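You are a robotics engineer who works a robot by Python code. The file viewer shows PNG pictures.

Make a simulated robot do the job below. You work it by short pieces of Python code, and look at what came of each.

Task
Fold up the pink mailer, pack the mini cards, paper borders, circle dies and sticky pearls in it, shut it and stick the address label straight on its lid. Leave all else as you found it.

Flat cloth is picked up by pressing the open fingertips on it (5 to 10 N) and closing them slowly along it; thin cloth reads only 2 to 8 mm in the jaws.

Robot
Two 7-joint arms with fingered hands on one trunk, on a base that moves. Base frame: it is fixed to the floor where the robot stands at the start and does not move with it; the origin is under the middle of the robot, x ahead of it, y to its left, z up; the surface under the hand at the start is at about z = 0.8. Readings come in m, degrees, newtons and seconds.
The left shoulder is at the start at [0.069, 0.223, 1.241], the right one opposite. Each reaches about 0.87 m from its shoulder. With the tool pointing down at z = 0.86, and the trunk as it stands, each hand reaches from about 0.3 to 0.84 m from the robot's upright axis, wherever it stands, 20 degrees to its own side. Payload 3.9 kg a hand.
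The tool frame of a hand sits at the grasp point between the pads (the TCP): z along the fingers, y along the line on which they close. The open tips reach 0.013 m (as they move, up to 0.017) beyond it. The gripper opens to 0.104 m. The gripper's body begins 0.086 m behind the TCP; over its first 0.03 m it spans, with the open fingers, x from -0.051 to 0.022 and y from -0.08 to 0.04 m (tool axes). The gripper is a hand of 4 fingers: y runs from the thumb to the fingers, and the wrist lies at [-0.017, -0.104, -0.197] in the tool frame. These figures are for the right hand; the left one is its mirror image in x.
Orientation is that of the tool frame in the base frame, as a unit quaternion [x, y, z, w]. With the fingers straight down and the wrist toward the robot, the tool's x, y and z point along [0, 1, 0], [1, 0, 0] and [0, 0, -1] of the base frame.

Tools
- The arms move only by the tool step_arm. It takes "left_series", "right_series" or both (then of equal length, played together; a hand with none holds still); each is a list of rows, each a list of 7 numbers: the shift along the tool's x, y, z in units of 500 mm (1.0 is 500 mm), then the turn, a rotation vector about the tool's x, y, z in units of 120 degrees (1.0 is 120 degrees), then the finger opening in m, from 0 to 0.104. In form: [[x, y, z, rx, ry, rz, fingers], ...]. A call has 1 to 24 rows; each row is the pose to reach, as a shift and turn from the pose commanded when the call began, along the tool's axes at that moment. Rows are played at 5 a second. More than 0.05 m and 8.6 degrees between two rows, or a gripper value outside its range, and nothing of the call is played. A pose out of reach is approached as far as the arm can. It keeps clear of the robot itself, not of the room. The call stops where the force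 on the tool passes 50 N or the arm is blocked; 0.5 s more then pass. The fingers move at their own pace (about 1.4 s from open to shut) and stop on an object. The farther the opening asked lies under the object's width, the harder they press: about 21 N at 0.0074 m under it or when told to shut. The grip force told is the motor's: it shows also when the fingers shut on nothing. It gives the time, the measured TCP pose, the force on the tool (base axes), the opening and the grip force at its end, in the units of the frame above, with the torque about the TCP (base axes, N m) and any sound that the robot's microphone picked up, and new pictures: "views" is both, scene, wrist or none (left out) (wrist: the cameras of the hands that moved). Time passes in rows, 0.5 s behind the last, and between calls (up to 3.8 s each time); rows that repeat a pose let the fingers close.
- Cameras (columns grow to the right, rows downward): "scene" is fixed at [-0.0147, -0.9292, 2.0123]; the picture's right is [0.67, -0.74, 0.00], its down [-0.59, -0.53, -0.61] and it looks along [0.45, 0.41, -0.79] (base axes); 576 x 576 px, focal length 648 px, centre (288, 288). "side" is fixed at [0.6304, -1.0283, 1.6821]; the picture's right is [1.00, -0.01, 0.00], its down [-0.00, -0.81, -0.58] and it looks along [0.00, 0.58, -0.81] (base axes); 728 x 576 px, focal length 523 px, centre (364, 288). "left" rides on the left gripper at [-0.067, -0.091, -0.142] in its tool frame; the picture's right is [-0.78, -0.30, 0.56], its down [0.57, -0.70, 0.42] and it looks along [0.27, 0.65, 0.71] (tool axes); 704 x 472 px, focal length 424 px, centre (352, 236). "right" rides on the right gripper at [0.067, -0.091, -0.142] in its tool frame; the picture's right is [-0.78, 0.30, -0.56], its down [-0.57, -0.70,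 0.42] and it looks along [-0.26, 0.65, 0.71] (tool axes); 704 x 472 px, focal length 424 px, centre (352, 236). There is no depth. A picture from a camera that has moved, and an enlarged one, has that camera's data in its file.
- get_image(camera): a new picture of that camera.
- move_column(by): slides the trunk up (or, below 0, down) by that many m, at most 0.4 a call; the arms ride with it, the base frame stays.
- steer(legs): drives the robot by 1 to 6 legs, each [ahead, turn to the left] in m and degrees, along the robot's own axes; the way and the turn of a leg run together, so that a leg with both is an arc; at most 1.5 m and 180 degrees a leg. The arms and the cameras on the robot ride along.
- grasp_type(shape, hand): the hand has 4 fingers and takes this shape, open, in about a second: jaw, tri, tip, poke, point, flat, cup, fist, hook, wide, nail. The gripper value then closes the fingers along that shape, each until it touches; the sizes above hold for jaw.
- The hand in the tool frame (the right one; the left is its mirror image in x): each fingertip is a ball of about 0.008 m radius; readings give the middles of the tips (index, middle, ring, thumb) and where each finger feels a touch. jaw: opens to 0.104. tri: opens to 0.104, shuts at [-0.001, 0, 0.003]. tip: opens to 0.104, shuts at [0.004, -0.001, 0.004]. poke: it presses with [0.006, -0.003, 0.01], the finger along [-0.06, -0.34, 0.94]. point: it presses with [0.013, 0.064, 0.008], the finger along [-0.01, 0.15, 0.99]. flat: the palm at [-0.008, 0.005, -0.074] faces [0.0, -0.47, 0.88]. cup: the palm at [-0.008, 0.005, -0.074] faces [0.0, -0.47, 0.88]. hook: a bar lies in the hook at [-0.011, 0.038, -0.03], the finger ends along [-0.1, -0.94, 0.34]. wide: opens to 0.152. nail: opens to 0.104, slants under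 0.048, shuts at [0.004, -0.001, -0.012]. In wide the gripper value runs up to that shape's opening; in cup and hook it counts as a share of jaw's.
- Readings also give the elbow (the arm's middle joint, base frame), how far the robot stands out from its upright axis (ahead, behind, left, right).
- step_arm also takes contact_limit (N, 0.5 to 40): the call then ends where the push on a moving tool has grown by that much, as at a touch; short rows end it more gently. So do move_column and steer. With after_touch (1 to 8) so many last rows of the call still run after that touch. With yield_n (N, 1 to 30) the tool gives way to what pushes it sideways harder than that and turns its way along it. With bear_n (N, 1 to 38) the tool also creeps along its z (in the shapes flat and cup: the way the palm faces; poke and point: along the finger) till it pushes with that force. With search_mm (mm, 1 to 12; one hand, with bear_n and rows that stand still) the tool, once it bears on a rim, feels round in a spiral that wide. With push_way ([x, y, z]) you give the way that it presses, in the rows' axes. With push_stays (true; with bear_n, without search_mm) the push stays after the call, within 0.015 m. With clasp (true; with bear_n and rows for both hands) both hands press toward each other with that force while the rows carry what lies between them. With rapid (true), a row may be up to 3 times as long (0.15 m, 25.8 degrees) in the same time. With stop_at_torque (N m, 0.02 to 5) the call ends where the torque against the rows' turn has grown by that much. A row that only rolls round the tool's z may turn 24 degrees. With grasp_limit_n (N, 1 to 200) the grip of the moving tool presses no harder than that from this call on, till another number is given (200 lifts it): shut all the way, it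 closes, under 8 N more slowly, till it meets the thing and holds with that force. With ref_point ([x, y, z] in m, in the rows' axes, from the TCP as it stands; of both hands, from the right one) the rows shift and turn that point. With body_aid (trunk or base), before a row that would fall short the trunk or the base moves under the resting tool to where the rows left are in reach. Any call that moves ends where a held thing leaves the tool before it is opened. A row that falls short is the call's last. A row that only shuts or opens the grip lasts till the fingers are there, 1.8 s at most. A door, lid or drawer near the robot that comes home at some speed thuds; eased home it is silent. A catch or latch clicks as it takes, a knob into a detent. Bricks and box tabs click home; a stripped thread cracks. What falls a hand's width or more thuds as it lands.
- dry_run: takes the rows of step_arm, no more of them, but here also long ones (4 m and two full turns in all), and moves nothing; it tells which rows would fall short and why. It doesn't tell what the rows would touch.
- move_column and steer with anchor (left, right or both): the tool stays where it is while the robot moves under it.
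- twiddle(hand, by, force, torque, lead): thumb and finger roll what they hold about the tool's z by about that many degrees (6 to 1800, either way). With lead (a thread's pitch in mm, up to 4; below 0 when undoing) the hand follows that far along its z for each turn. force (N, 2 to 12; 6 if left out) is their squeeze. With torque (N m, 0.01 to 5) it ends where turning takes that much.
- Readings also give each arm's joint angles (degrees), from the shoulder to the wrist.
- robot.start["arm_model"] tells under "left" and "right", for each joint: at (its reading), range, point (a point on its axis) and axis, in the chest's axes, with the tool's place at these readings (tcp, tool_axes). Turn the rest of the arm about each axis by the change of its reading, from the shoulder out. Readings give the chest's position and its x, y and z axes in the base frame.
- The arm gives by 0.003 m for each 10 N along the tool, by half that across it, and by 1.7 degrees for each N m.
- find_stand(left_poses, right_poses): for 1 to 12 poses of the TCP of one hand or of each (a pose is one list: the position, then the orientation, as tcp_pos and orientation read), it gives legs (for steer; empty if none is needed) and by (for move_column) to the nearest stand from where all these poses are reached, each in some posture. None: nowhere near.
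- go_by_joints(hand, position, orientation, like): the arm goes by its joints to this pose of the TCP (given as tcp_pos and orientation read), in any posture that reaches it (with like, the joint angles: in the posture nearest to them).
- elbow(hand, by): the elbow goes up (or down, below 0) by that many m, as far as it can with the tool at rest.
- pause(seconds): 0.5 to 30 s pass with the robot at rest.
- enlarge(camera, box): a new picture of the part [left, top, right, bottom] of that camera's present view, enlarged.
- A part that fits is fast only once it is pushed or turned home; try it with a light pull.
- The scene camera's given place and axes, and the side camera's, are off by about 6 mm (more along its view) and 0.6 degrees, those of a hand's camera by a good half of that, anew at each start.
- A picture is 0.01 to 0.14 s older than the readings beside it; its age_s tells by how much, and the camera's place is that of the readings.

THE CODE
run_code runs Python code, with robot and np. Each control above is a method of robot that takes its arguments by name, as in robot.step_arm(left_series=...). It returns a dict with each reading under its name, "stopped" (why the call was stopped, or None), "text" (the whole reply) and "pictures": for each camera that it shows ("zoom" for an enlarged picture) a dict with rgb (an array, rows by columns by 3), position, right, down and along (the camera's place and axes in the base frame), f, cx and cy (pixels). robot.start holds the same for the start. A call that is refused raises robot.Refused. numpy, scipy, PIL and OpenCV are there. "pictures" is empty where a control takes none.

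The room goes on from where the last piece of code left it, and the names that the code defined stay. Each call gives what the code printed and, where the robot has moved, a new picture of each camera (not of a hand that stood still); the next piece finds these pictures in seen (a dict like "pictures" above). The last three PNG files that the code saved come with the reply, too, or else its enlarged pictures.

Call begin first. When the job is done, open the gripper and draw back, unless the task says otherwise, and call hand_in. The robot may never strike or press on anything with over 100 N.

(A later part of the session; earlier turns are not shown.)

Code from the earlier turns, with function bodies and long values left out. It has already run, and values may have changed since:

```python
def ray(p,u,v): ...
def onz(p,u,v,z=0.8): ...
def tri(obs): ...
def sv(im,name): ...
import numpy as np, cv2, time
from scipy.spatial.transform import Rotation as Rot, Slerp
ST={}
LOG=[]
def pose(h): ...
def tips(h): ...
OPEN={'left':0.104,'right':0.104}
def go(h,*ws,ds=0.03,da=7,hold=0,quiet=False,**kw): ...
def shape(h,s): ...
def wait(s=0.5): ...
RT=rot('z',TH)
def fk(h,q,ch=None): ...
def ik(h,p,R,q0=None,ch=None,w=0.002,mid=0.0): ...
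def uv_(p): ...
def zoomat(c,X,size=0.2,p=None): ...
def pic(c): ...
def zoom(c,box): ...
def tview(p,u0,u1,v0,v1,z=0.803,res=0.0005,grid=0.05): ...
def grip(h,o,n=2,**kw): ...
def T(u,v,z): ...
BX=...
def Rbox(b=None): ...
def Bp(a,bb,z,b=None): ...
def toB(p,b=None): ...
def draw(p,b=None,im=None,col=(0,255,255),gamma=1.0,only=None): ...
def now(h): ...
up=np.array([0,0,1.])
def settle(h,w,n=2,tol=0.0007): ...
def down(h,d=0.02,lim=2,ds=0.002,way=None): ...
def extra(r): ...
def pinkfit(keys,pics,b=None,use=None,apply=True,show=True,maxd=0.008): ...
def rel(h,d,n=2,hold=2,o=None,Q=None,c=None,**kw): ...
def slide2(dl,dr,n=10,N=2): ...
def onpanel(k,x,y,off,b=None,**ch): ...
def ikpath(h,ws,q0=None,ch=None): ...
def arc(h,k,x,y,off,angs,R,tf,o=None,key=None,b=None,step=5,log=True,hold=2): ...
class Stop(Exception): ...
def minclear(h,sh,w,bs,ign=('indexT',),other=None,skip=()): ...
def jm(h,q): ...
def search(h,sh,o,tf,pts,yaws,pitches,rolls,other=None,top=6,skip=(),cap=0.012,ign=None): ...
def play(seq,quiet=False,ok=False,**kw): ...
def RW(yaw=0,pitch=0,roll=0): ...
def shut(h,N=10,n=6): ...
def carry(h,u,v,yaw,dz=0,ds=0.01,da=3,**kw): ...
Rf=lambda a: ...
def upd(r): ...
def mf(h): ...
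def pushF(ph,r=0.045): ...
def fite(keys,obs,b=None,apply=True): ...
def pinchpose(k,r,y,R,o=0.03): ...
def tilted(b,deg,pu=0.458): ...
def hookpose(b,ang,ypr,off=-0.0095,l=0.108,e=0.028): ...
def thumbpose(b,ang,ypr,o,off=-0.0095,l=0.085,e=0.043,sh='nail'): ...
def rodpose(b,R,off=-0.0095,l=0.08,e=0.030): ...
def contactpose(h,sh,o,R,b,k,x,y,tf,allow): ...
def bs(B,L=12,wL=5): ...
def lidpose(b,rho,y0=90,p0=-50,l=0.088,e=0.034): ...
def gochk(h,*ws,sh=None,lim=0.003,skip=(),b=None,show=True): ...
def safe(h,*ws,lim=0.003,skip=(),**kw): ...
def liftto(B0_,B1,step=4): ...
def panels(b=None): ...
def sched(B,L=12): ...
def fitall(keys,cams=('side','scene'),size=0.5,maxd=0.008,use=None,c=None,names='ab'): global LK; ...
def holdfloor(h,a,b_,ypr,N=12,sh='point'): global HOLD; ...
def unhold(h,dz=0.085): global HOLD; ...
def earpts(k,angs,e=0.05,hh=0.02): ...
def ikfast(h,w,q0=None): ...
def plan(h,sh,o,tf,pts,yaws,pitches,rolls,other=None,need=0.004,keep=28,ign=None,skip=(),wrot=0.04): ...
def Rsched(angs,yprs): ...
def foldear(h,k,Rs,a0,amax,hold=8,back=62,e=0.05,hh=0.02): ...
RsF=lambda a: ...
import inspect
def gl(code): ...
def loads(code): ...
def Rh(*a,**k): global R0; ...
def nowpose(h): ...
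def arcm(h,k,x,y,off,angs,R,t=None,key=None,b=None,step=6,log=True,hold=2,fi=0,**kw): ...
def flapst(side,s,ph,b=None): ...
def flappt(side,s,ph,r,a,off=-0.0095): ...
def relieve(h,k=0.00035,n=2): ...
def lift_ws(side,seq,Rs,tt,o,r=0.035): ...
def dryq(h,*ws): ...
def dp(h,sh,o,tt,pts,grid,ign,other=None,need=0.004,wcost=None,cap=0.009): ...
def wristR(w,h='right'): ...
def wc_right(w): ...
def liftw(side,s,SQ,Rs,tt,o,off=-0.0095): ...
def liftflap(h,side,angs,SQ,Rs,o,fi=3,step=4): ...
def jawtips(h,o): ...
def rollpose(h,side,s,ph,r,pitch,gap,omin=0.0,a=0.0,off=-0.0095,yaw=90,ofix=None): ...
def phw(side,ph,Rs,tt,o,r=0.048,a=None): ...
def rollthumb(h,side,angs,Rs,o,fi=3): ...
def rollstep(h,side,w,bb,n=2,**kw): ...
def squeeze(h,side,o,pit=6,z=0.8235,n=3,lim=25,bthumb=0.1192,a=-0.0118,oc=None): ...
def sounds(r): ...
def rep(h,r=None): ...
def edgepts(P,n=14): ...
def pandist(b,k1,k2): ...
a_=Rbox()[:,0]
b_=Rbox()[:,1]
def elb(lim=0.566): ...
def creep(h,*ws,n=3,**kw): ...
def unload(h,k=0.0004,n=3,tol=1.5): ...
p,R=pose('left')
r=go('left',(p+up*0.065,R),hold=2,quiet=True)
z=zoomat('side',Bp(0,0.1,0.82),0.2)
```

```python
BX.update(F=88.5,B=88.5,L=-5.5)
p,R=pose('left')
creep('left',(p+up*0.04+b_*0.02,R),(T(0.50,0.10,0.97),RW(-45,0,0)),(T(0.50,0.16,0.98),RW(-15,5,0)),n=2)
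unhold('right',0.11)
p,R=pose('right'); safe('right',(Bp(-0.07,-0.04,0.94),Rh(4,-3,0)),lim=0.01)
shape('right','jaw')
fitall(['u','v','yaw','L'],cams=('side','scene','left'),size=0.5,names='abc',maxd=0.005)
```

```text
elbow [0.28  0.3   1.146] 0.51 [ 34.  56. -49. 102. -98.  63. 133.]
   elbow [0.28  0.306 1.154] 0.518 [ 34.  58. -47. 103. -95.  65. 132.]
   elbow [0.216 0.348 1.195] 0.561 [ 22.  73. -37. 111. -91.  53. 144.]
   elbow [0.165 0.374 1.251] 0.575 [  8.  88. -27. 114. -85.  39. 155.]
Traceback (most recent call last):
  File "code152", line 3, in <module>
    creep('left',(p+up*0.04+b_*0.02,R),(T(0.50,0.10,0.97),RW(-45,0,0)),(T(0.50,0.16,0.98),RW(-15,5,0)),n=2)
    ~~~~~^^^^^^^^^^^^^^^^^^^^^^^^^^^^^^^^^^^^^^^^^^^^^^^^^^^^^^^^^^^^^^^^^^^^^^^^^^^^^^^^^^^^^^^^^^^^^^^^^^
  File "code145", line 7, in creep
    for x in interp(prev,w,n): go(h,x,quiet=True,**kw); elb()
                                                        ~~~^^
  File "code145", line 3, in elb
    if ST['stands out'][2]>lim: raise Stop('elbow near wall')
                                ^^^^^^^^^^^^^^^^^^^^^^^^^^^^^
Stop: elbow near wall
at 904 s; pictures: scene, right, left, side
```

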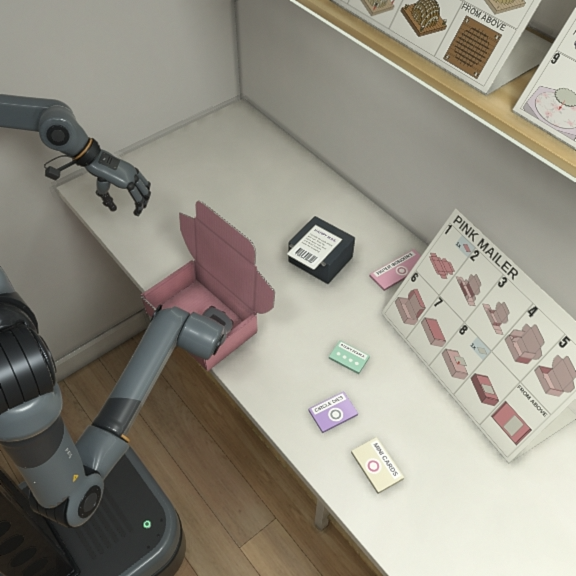

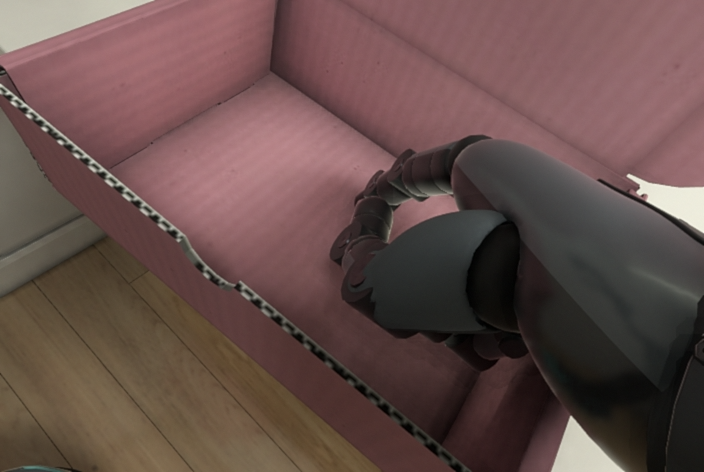

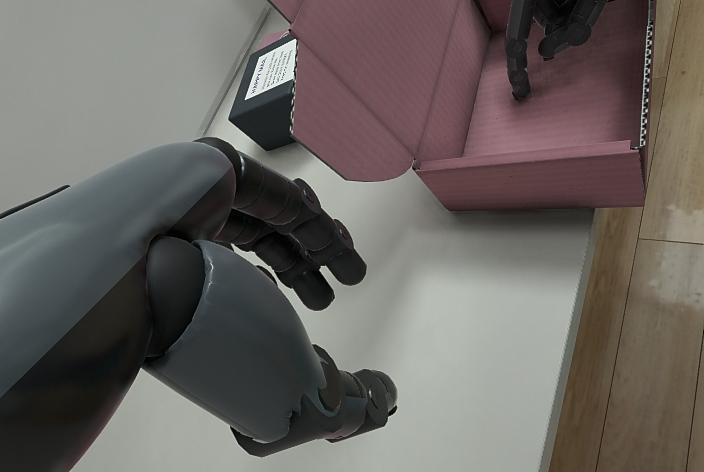

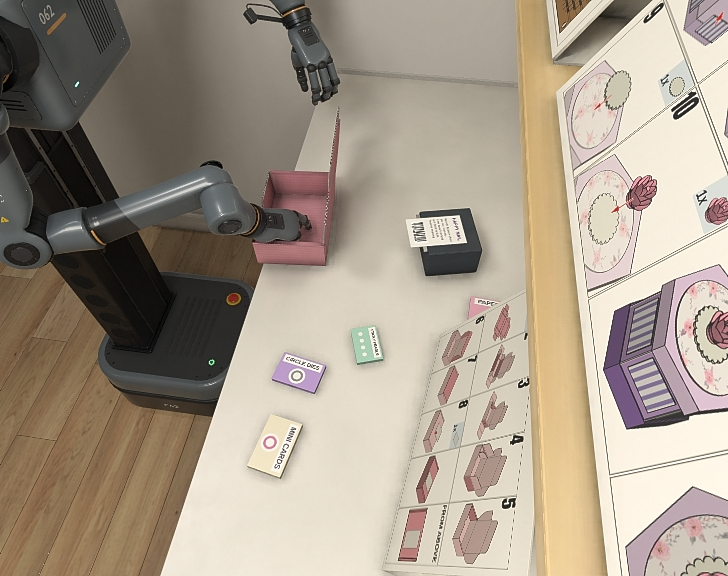

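```python
r=upd(robot.elbow(hand='left',by=-0.2)); print(sounds(r)); elb(1)
p,R=pose('left'); print(uv_(p))
for qq in ([-10,30,-30,120,0,-60,20],[0,20,-20,120,20,-70,0]):
    for tgt in ((T(0.52,0.14,0.98),RW(-10,10,0)),(p,R)):
        q,e1,e2,pp=ik('left',tgt[0],tgt[1],q0=np.array(qq,float)); print(np.round(q),round(e1,4),round(e2,1),np.round(uv_(pp[3]),3))
```

```text
[]
   elbow [0.129 0.276 1.05 ] 0.482 [  -4.   40.    8.  115. -116.   79.  146.]
[0.5003 0.1033 0.971 ]
[-16.  36.  -5. 138.  23. -66.  17.] 0.0 0.0 [0.066 0.254 1.041]
[ -6.  42.  -3. 134.  55. -79. -14.] 0.0 0.0 [0.118 0.279 1.055]
[-14.  20.  -2. 137.  19. -74.   4.] 0.0 0.0 [0.074 0.185 1.003]
[ -5.  30.  -0. 133.  49. -87. -19.] 0.0 0.0 [0.122 0.234 1.022]
at 906 s; pictures: scene, side
```

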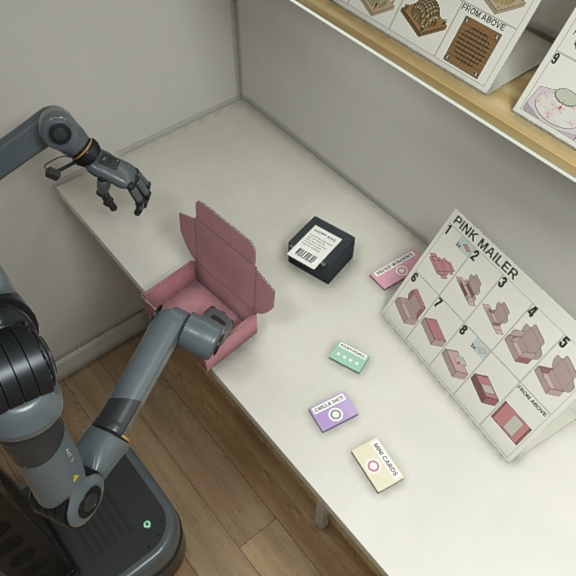

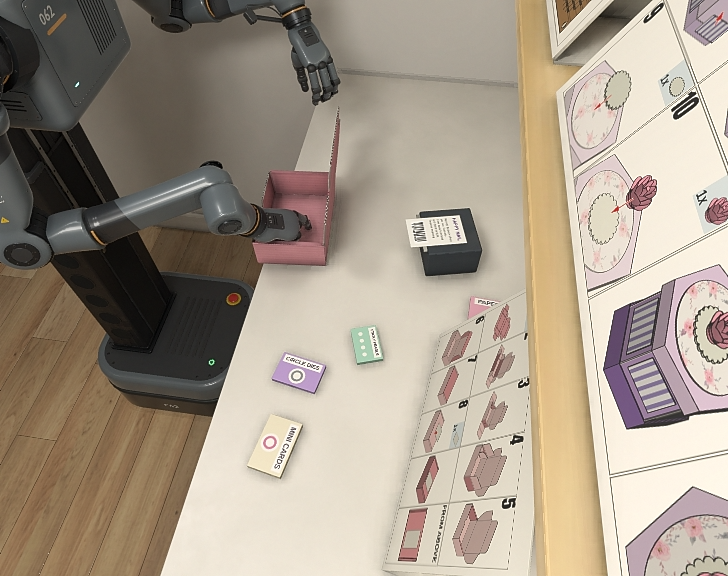

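```python
print(type(fk('left',np.array(ST['left_joint angles']))), [np.shape(x) for x in fk('left',np.array(ST['left_joint angles']))])
def jsim(h,q1,q0=None,n=16):
    q0=np.array(ST[h+'_joint angles']) if q0 is None else q0; worst=(1,); oh='left' if h=='right' else 'right'; P=[]
    for t_ in np.linspace(0,1,n):
        o_=fk(h,q0+(q1-q0)*t_); w=(o_[0],o_[1],OPEN[h]); P.append(uv_(o_[0])); worst=min(worst,minclear(h,ST[h+'_shape'],w,[BX],ign=(),other=[now(oh)]))
    P=np.array(P); print('clear',worst,'tcp range',np.round(P.min(0),2),np.round(P.max(0),2))
tgt=(T(0.52,0.14,0.98),RW(-10,10,0))
q1,e1,e2,pp=ik('left',tgt[0],tgt[1],q0=np.array([-10,30,-30,120,0,-60,20.]))
jsim('left',q1)
```

```text
<class 'tuple'> [(3,), (3, 3), (7, 3)]
clear (0.05842257591117364, 'wL', 'middle3') tcp range [0.5  0.02 0.97] [0.61 0.18 1.24]
at 906 s; pictures: none, as the robot has not moved
```

```python
def gbj(h,w,like):
    r=upd(robot.go_by_joints(hand=h,position=[float(x) for x in w[0]],orientation=[float(x) for x in Rot.from_matrix(w[1]).as_quat()],like=[float(x) for x in like])); LOG.append(r['text']); print(sounds(r),np.round(ST[h+'_joint angles'])); return r
gbj('left',tgt,q1); elb()
unhold('right',0.11)
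safe('right',(Bp(-0.07,-0.04,0.94),Rh(4,-3,0)),lim=0.01)
shape('right','jaw')
fitall(['u','v','yaw','L'],cams=('side','scene','left'),size=0.5,names='abc',maxd=0.005)
```

```text
[] [-16.  36.  -5. 138.  23. -66.  17.]
   elbow [0.066 0.256 1.041] 0.466 [-16.  36.  -5. 138.  23. -66.  17.]
path clearance right 7.6 ('iR', 'ringT')
path clearance right 58.1 ('L', 'index2')
{'u': 0.5078, 'v': -0.1517, 'yaw': 4.9009, 'L': -3.4411} n 313 med 0.58
at 914 s; pictures: scene, right, left, side, a.png, b.png, c.png
```

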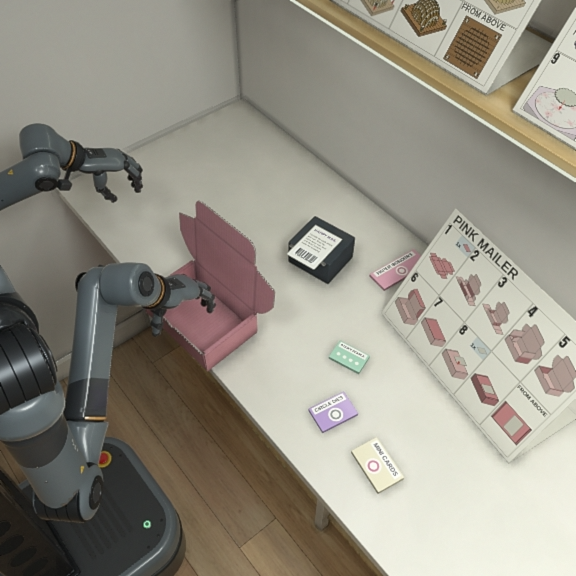

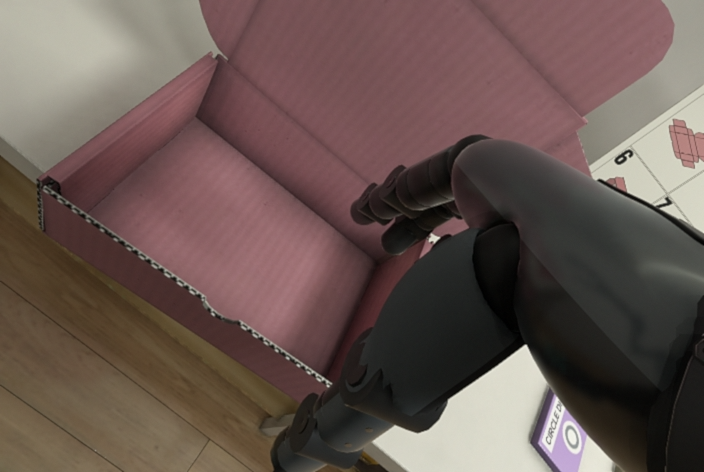

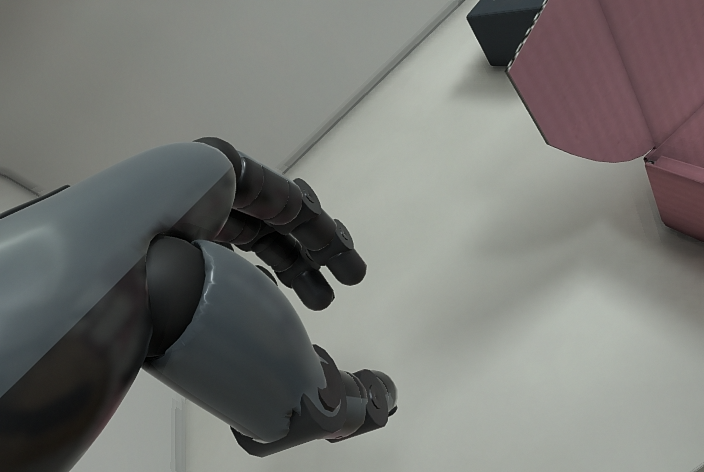

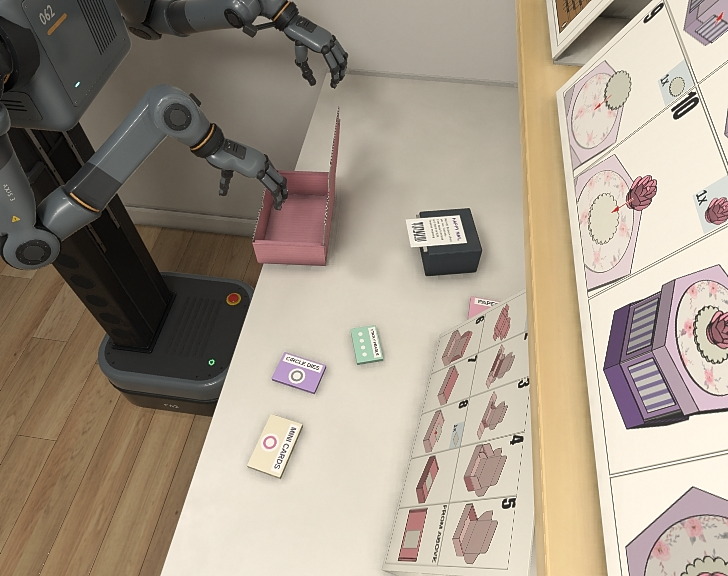

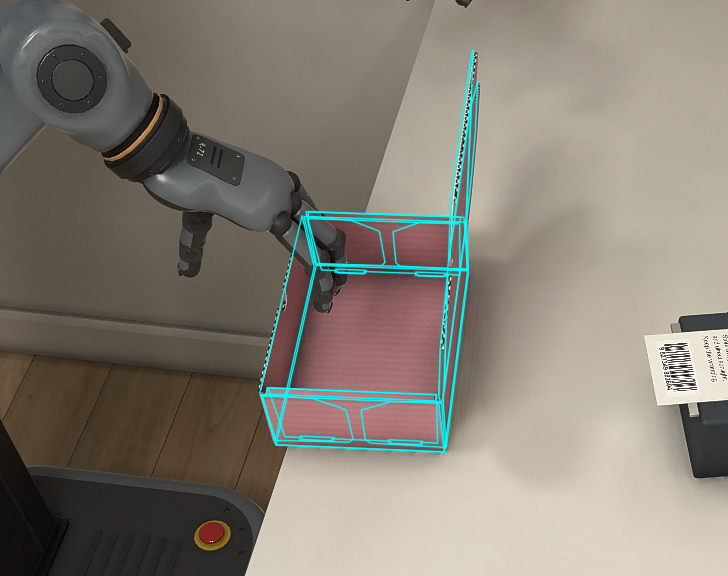

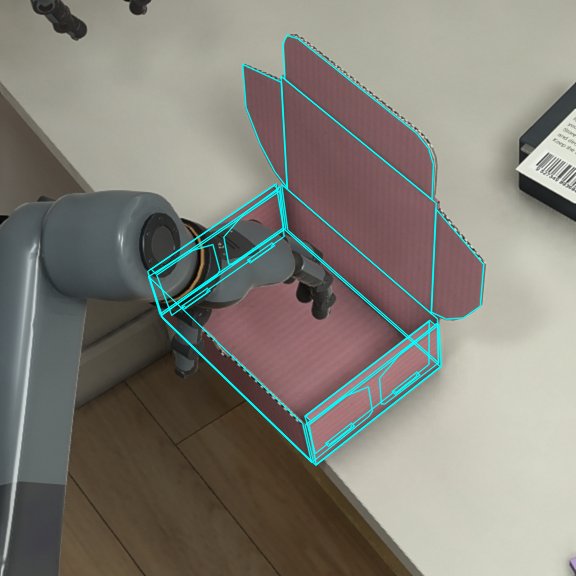

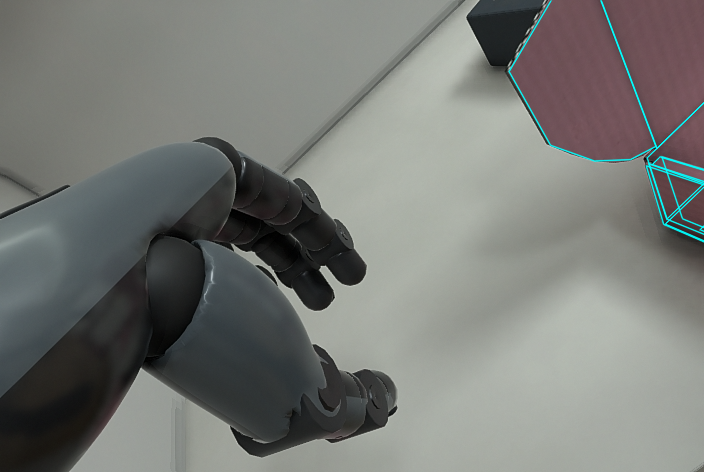

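```python
a_=Rbox()[:,0]; b_=Rbox()[:,1]
wp=pinchpose('F',0.047,0.045,Rh(4,-3,0)); print(toB(wp[0]))
safe('right',(wp[0]+up*0.06,wp[1],0.035),(wp[0],wp[1],0.035),hold=1)
shut('right',21)
carry('right',0.565,-0.110,1.5,ds=0.008,da=1)
grip('right',0.035,3)
p,R=pose('right'); go('right',(p+up*0.06,R),(T(0.56,-0.36,0.98),RW(0,0,0)),quiet=True,hold=1)
fitall(['u','v','yaw'],cams=('side','scene'),size=0.5,names='ab',maxd=0.012)
pinkfit(['u','v','yaw','L'],list(LK.values()),maxd=0.004)
sv(zoom('scene',[440,340,550,460])['rgb'],'c.png')
```

```text
[-0.0743  0.045   0.8523]
path clearance right 15.4 ('F', 'indexT')
   | left_mean force: [-0.02, 0.15, 0.03] | right_mean force: [0.07, 0.12, -0.07] | right_touch: [[0.007, -0.0006, 0.0049], [-0.0116, -0.0013, 0.0039], [-0.0289, -0.0028, 0.0012], [-0.0011, -0.0036, 0.0017]]
right p [ 0.4083 -0.1762  0.8514] F [0.1, 0.5, 0.7] T [0.0, -0.02, -0.02] op 0.0 gf 21.4 elb [0.0589, -0.4155, 0.9859]
   | left_mean force: [0.24, 0.05, -0.1] | right_mean force: [-0.33, -0.09, 0.08] | right_touch: [[0.0071, -0.0013, 0.0042], [-0.0113, -0.0027, 0.0033], [-0.0291, -0.0034, 0.0009], [-0.0012, -0.004, 0.0022]]
right p [ 0.4743 -0.1361  0.8523] F [0.2, -0.9, 0.4] T [0.02, 0.0, 0.01] op 0.0 gf 20.6 elb [0.1645, -0.4132, 1.0018]
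{'u': 0.5618, 'v': -0.1089, 'yaw': 1.8837} n 285 med 0.42
{'u': 0.5613, 'v': -0.1089, 'yaw': 1.8091, 'L': -3.6584} n 285 med 0.4
at 928 s; pictures: scene, right, side, a.png, b.png, c.png
```

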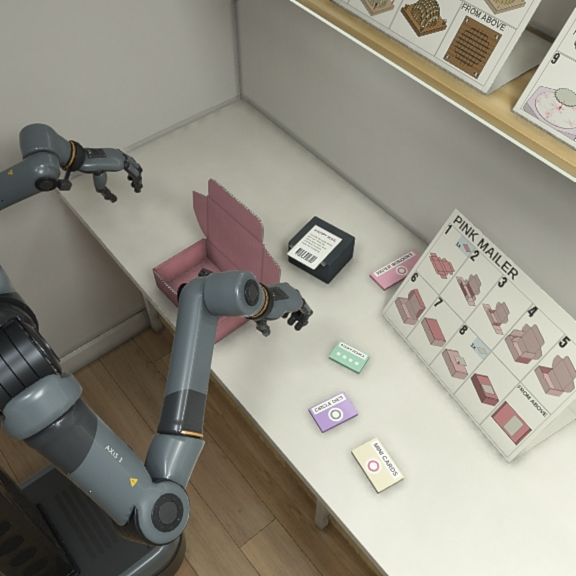

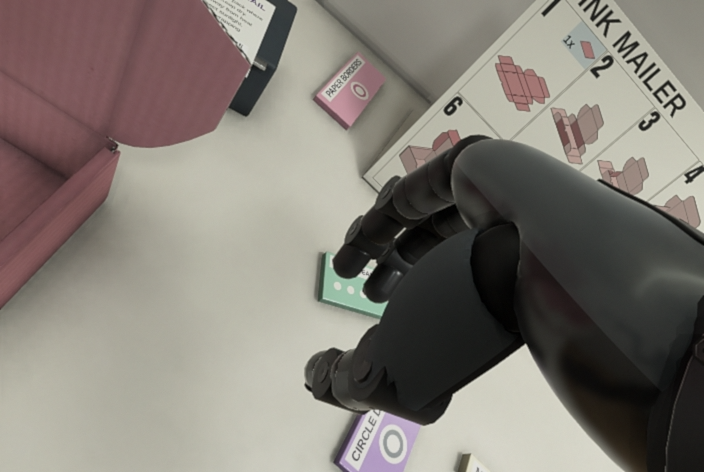

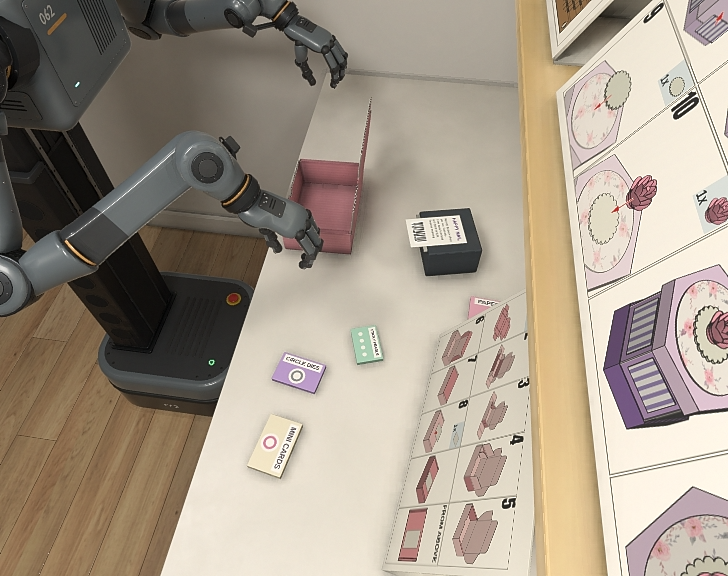

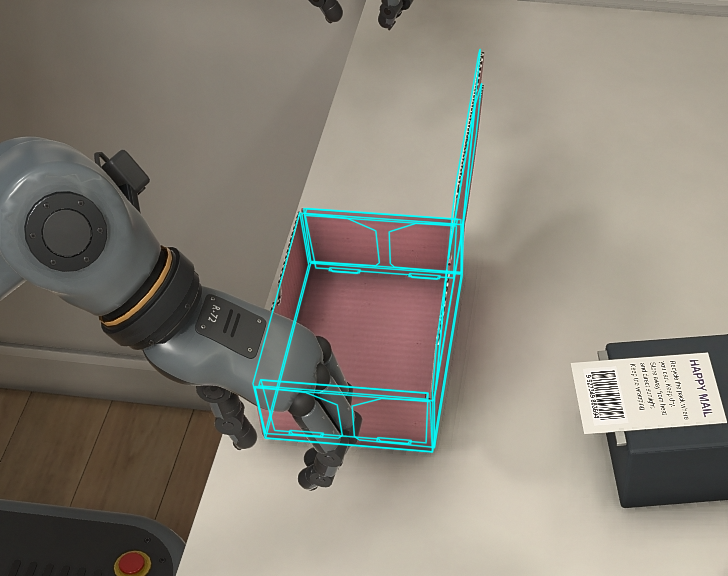

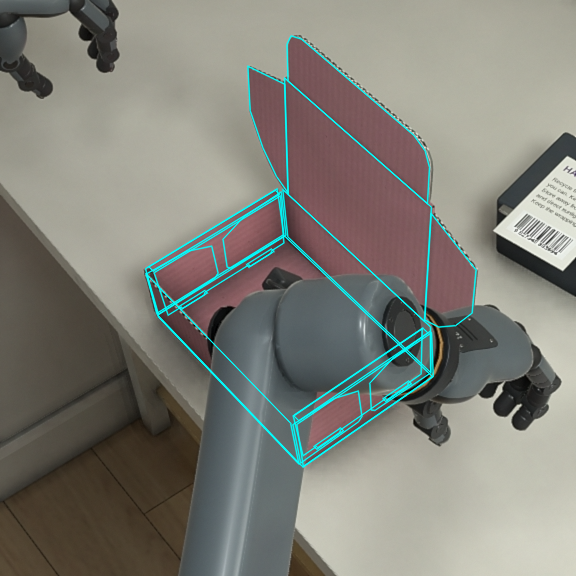

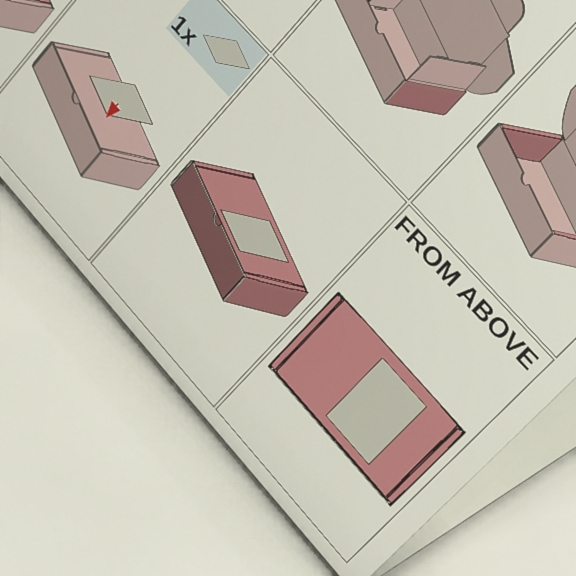

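```python
import cv2
H=cv2.getPerspectiveTransform(np.float32([(339,293),(464,432),(391,504),(270,368)]),np.float32([(0.0745,0.111),(0.0745,-0.111),(-0.0745,-0.111),(-0.0745,0.111)]))
print(np.round(cv2.perspectiveTransform(np.float32([[(383,358),(426,407),(369,464),(327,415)]]),H),4))
ZB={'right':zoom('right',[290,35,440,135]),'scene':zoom('scene',[350,230,440,320])}
sv(ZB['right']['rgb'],'a.png'); sv(ZB['scene']['rgb'],'b.png'); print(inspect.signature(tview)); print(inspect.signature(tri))
```

```text
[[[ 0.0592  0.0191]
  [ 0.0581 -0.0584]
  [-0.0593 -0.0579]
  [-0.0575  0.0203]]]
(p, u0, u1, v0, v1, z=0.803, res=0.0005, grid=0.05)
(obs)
at 928 s; pictures: a.png, b.png
```

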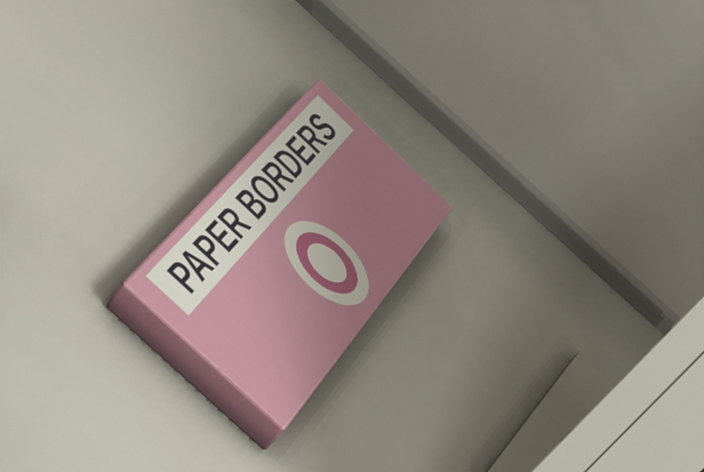

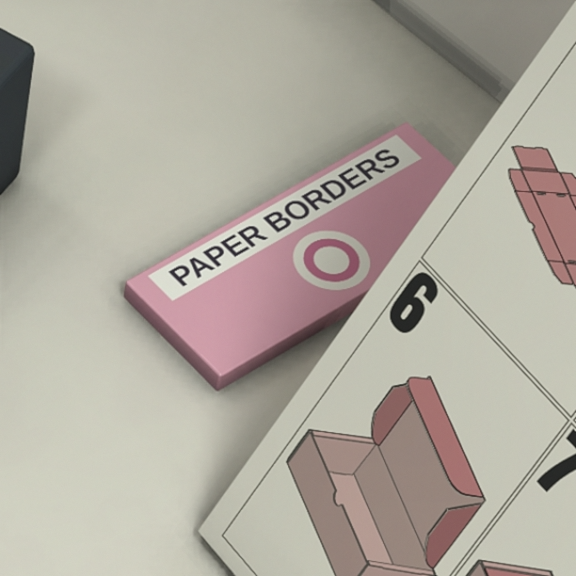

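```python
for uv in ((107,305),(266,449)): print('bottom R',uv_(onz(ZB['right'],*uv,0.8)))
for uv in ((124,293),(218,391)): print('bottom S',uv_(onz(ZB['scene'],*uv,0.8)))
for zt in (0.809,0.811):
    print(zt,[np.round(uv_(onz(ZB['right'],*uv,zt)),4).tolist() for uv in ((123,283),(282,430),(451,210),(319,80))])
    print(zt,[np.round(uv_(onz(ZB['scene'],*uv,zt)),4).tolist() for uv in ((126,282),(219,377),(407,123))])
print('board front-left foot',uv_(onz(ZB['scene'],198,530,0.8)),'rear foot',uv_(onz(ZB['right'],578,352,0.8)),uv_(onz(ZB['right'],490,466,0.8)))
pr=pic('right'); ps=pic('scene'); pd_=pic('side')
print('board foot R',uv_(onz(pr,362,177,0.8)))
print(tri([(ps,456,209),(pd_,526,290)]) if 0 else '')
z1=zoom('scene',[375,190,495,330]); sv(z1['rgb'],'a.png'); z2=zoom('side',[420,270,560,390]); sv(z2['rgb'],'b.png')
```

```text
bottom R [ 0.8952 -0.2961  0.8   ]
bottom R [ 0.891  -0.3504  0.8   ]
bottom S [ 0.8972 -0.2944  0.8   ]
bottom S [ 0.8918 -0.3498  0.8   ]
0.809 [[0.8945, -0.296, 0.809], [0.8897, -0.3499, 0.809], [1.0277, -0.3614, 0.809], [1.0329, -0.3072, 0.809]]
0.809 [[0.8956, -0.2957, 0.809], [0.8909, -0.3496, 0.809], [1.0343, -0.3071, 0.809]]
0.811 [[0.8918, -0.296, 0.811], [0.8871, -0.3496, 0.811], [1.0242, -0.361, 0.811], [1.0293, -0.3071, 0.811]]
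0.811 [[0.8943, -0.2968, 0.811], [0.8896, -0.3506, 0.811], [1.0328, -0.3081, 0.811]]
board front-left foot [ 0.8419 -0.3902  0.8   ] rear foot [ 1.0305 -0.4213  0.8   ] [ 0.9515 -0.4096  0.8   ]
board foot R [ 0.841 -0.394  0.8  ]
at 928 s; pictures: a.png, b.png
```

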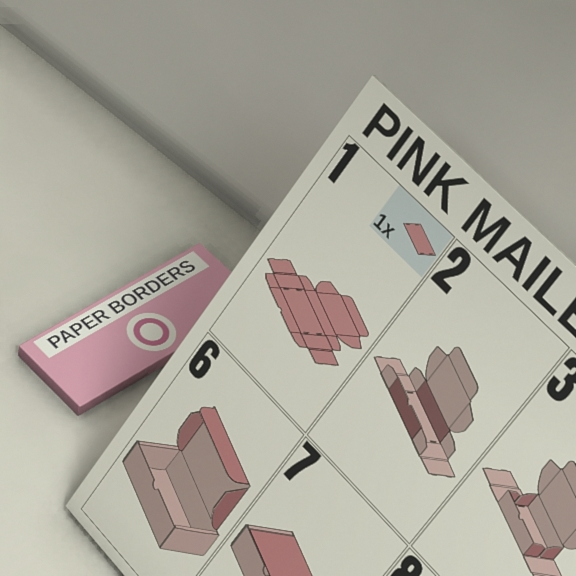

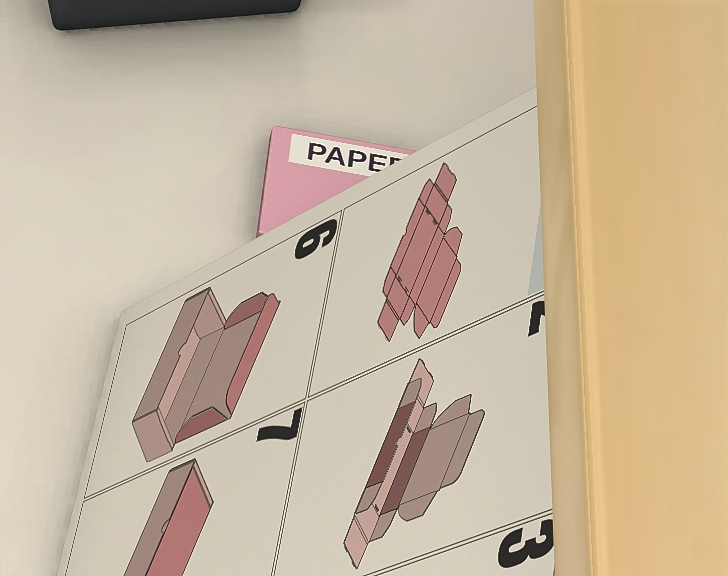

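```python
def onv(p,uv,v):
    o,d=ray(p,*uv); o=uv_(o); d=d@RT; return o+d*(v-o[1])/d[1]
print('board top',onv(z1,(373,76),-0.392),onv(z1,(66,507),-0.392), 'side view edge',onv(z2,(122,311),-0.392),onv(z2,(535,90),-0.392))
zs=zoomat('side',T(0.63,-0.54,0.81),0.42); zc=zoomat('scene',T(0.63,-0.54,0.81),0.42)
t1=tview(zs,0.50,0.78,-0.72,-0.37,z=0.81); t2=tview(zc,0.50,0.78,-0.72,-0.37,z=0.81)
print(type(t1))
sv(zs['rgb'],'a.png'); sv(zc['rgb'],'b.png')
```

```text
board top [ 1.0259 -0.392   1.022 ] [ 0.8402 -0.392   0.8018] side view edge [ 0.8377 -0.392   0.8046] [ 0.9584 -0.392   0.9808]
<class 'numpy.ndarray'>
at 928 s; pictures: a.png, b.png
```

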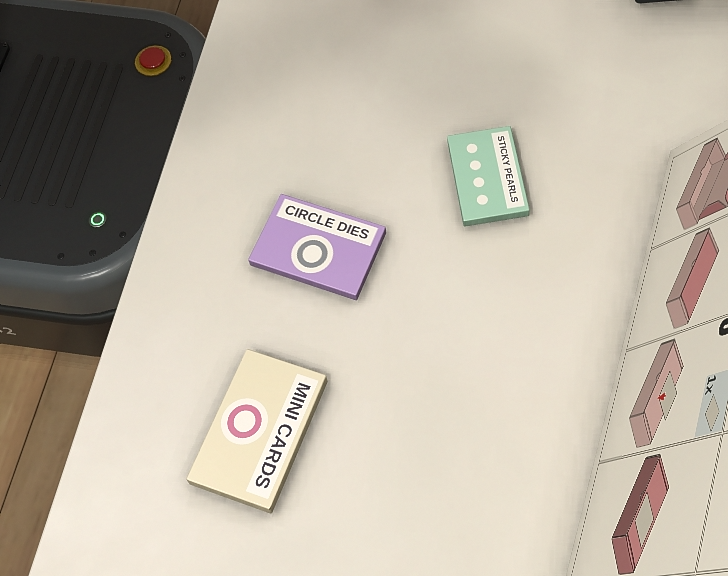

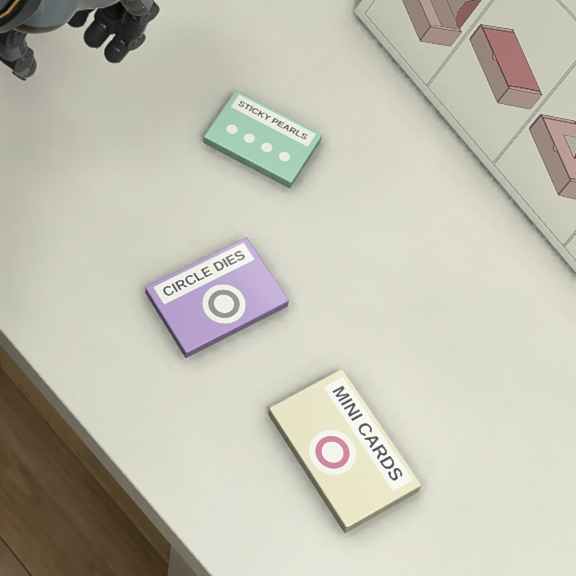

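```python
def tri2(obs):
    A=np.zeros((3,3)); c=np.zeros(3)
    for p,uv in obs:
        o,d=ray(p,*uv); d=d/np.linalg.norm(d); M=np.eye(3)-np.outer(d,d); A+=M; c+=M@o
    return np.linalg.solve(A,c)
IT={}
for n,S_,C_ in (('cards',[(248,349),(327,374),(271,507),(187,480)],[(269,406),(342,369),(421,484),(347,525)]),('dies',[(281,194),(387,226),(357,294),(248,260)],[(146,286),(247,237),(289,300),(187,351)]),('pearls',[(447,135),(511,126),(529,210),(464,220)],[(204,135),(235,91),(322,135),(291,181)])):
    P=np.array([uv_(tri2([(zs,a),(zc,b)])) for a,b in zip(S_,C_)]); e1=(P[1]-P[0]+P[2]-P[3])/2; e2=(P[3]-P[0]+P[2]-P[1])/2
    y1=np.degrees(np.arctan2(e1[1],e1[0])); y2=np.degrees(np.arctan2(e2[1],e2[0]))+90
    IT[n]=dict(c=P.mean(0),yaw=(y1+y2)/2,l1=np.linalg.norm(e1[:2]),l2=np.linalg.norm(e2[:2])); print(n,np.round(P[:,2],4),IT[n],y1,y2)
```

```text
cards [0.8119 0.8117 0.812  0.813 ] {'c': array([ 0.5778, -0.6477,  0.8121]), 'yaw': np.float64(-10.299149573846497), 'l1': np.float64(0.058808136718978124), 'l2': np.float64(0.09421271965124416)} -10.19602459809401 -10.402274549598985
dies [0.8108 0.8095 0.8099 0.8119] {'c': array([ 0.5877, -0.5095,  0.8105]), 'yaw': np.float64(-10.672748086920333), 'l1': np.float64(0.08417001307126776), 'l2': np.float64(0.05731619028792266)} -10.298850278406753 -11.046645895433912
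pearls [0.8122 0.8076 0.8103 0.8115] {'c': array([ 0.7016, -0.4336,  0.8104]), 'yaw': np.float64(18.62171038993651), 'l1': np.float64(0.049330571268501204), 'l2': np.float64(0.07462010462338652)} 19.03605173701007 18.20736904286295
at 928 s; pictures: none, as the robot has not moved
```

```python
a_=Rbox()[:,0]; b_=Rbox()[:,1]
for a in (-0.005,0.0,0.005,0.01):
    print(a,[ (o,round(c[0]*1000,1),c[1:]) for o in (0.056,0.072) for c in [minclear('right','jaw',(Bp(a,0.003,0.8165),Rh(0,-1,0),o),[BX],ign=('indexT','middleT','ringT','thumbT'),skip=('floor',))]])
def pick(u,v,yaw,width,N=10,pit=-1,extra_=0.026,dz=0.001):
    h='right'; R=RW(yaw,pit,0); o=width+extra_; c=T(u,v,0.8)+R[:,0]*0.004; c[2]=0.825
    go(h,(c+up*0.07,R,o),quiet=True); go(h,(c,R,o),hold=1,quiet=True); settle(h,(c,R,o))
    r=down(h,0.02,2); p,_=pose(h); print('touch z',p[2],'tips z',tips(h)[:,2])
    rel(h,up*dz,n=1,hold=1); r=shut(h,N); return r
it=IT['cards']
go('right',(T(0.58,-0.55,0.95),RW(-5,-1,0),0.085),quiet=True)
pick(it['c'][0],it['c'][1],it['yaw'],0.059)
F0=mf('right'); r=rel('right',up*0.03,n=4,hold=4); print('weight',F0,mf('right'),ST['right_opening'],ST['right_touch'])
sv(pic('right')['rgb'],'a.png')
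```

```text
-0.005 [(0.056, 12.7, ('B', 'middle1')), (0.072, 10.0, ('B', 'middle1'))]
0.0 [(0.056, 7.7, ('B', 'middle1')), (0.072, 5.0, ('B', 'middle1'))]
0.005 [(0.056, 2.7, ('B', 'middle1')), (0.072, 0.0, ('B', 'middle1'))]
0.01 [(0.056, -2.3, ('B', 'middle1')), (0.072, -5.0, ('B', 'middle1'))]
   | stopped in row 8 (right hand): the force on the tool changed by as much as was asked; the commanded pose now lies on the row's line, as far along as the tool got
right p [ 0.4774 -0.7208  0.8143] F [0.6, -0.1, -0.5] T [-0.02, 0.01, 0.02] op 0.0864 gf 0.1 elb [0.0552, -0.5732, 1.0656]
touch z 0.8143 tips z [0.8091 0.8102 0.813  0.8116]
   | left_mean force: [0.06, 0.04, 0.06] | right_mean force: [0.27, 0.05, 0.29] | right_touch: [[0.0102, 0.0274, 0.0044], [-0.0109, 0.0261, 0.0039], [-0.032, 0.0253, 0.001], [-0.0001, -0.0342, 0.0035]]
right p [ 0.4773 -0.7222  0.8144] F [-0.1, 0.5, -0.3] T [0.01, 0.05, -0.03] op 0.0542 gf 10.1 elb [0.0595, -0.5744, 1.0602]
weight [0.26 0.08 0.29] [-0.16 -0.05 -0.57] 0.0542 [[0.0094, 0.0271, 0.0045], [-0.0108, 0.0261, 0.0049], [-0.0314, 0.0248, 0.001], [-0.0005, -0.0345, 0.003]]
at 941 s; pictures: scene, right, side, a.png
```

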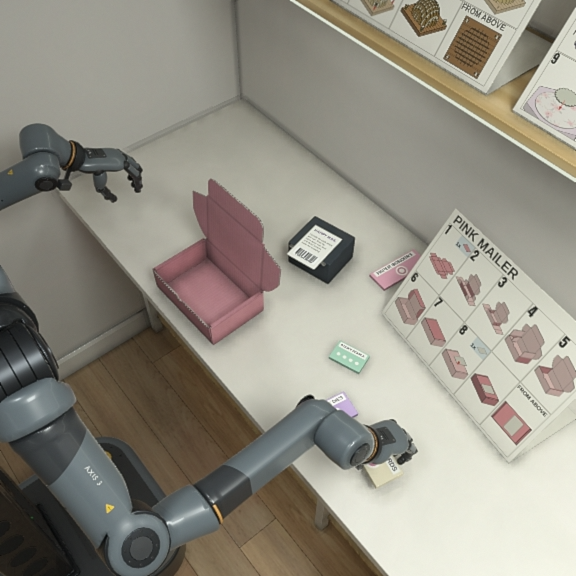

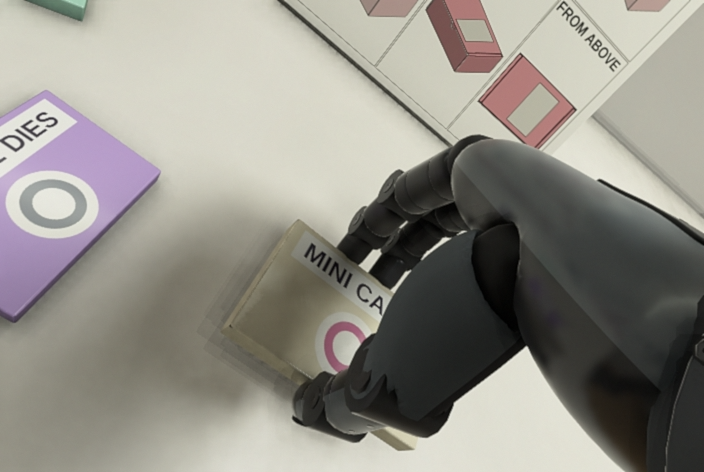

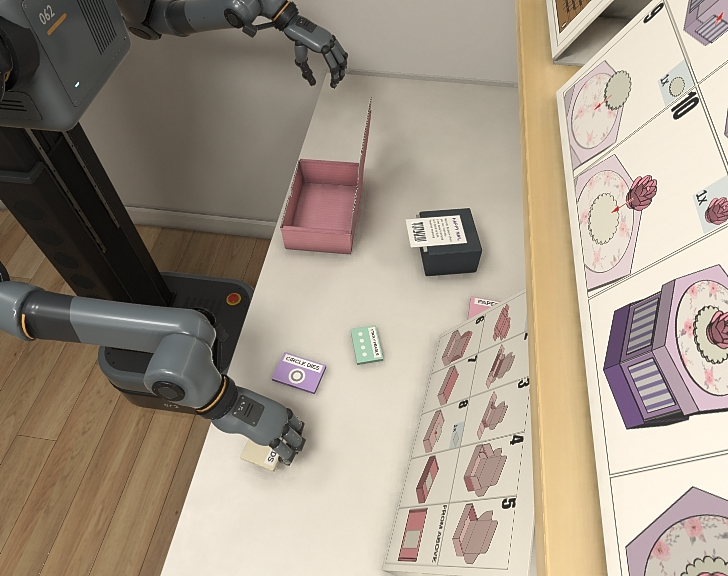

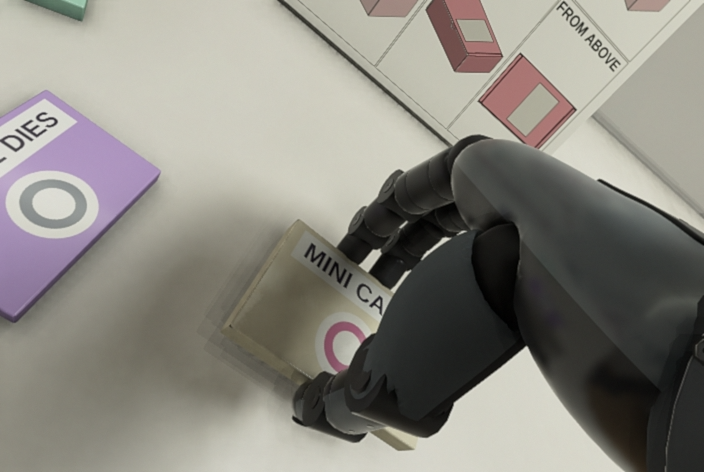

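```python
def place(a,b,zbase,width,pit=-1,yaw=0):
    h='right'; R=Rh(yaw,pit,0); c=Bp(a,b+0.004,zbase+0.0145+0.008); p,Rn=pose(h)
    hi=np.array([p[0],p[1],max(p[2],0.925)]); over=np.array([c[0],c[1],0.925])
    gochk(h,(hi,Rn,width),(over-b_*0.17,R,width),(over,R,width),(c,R,width),lim=0.004,skip=('floor',))
    go(h,(hi,Rn),(over-b_*0.17,R),(over,R),hold=1,quiet=True,ds=0.025,da=6); go(h,(c,R),hold=1,quiet=True,ds=0.015); settle(h,(c,R,OPEN[h]))
    r=down(h,0.016,1.5,ds=0.0015); print('down at',toB(pose(h)[0]))
    r=grip(h,width+0.013,5); print(ST['right_opening'],ST.get('right_touch'),sounds(r))
    p,R=pose(h); r=go(h,(p+up*0.02,R),hold=1,quiet=True,ds=0.01); r=go(h,(np.array([p[0],p[1],0.93])-a_*0.004,R),quiet=True); print(sounds(r))
place(-0.005,0.0,0.8024,0.059)
p,R=pose('right'); go('right',(p-b_*0.2+up*0.02,R),quiet=True,hold=1)
fitall(['u','v','yaw','L'],cams=('side','scene'),size=0.4,names='ab',maxd=0.004)
```

```text
path clearance right 12.3 ('table', 'middleT')
   | right_touch: [[0.0102, 0.0266, 0.004], [-0.0115, 0.0259, 0.0038], [-0.032, 0.0252, 0.0006], [-0.0006, -0.0337, 0.0026]] | stopped in row 7 (right hand): the force on the tool changed by as much as was asked; the commanded pose now lies on the row's line, as far along as the tool got
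right p [ 0.536  -0.1842  0.8185] F [-0.4, 0.7, -0.8] T [-0.03, -0.01, 0.0] op 0.0529 gf 10.3 elb [0.1689, -0.415, 1.0045]
down at [-0.0041  0.0046  0.8185]
0.0724 None []
[]
{'u': 0.5609, 'v': -0.109, 'yaw': 1.8136, 'L': -3.815} n 286 med 0.39
at 958 s; pictures: scene, right, side, a.png, b.png
```

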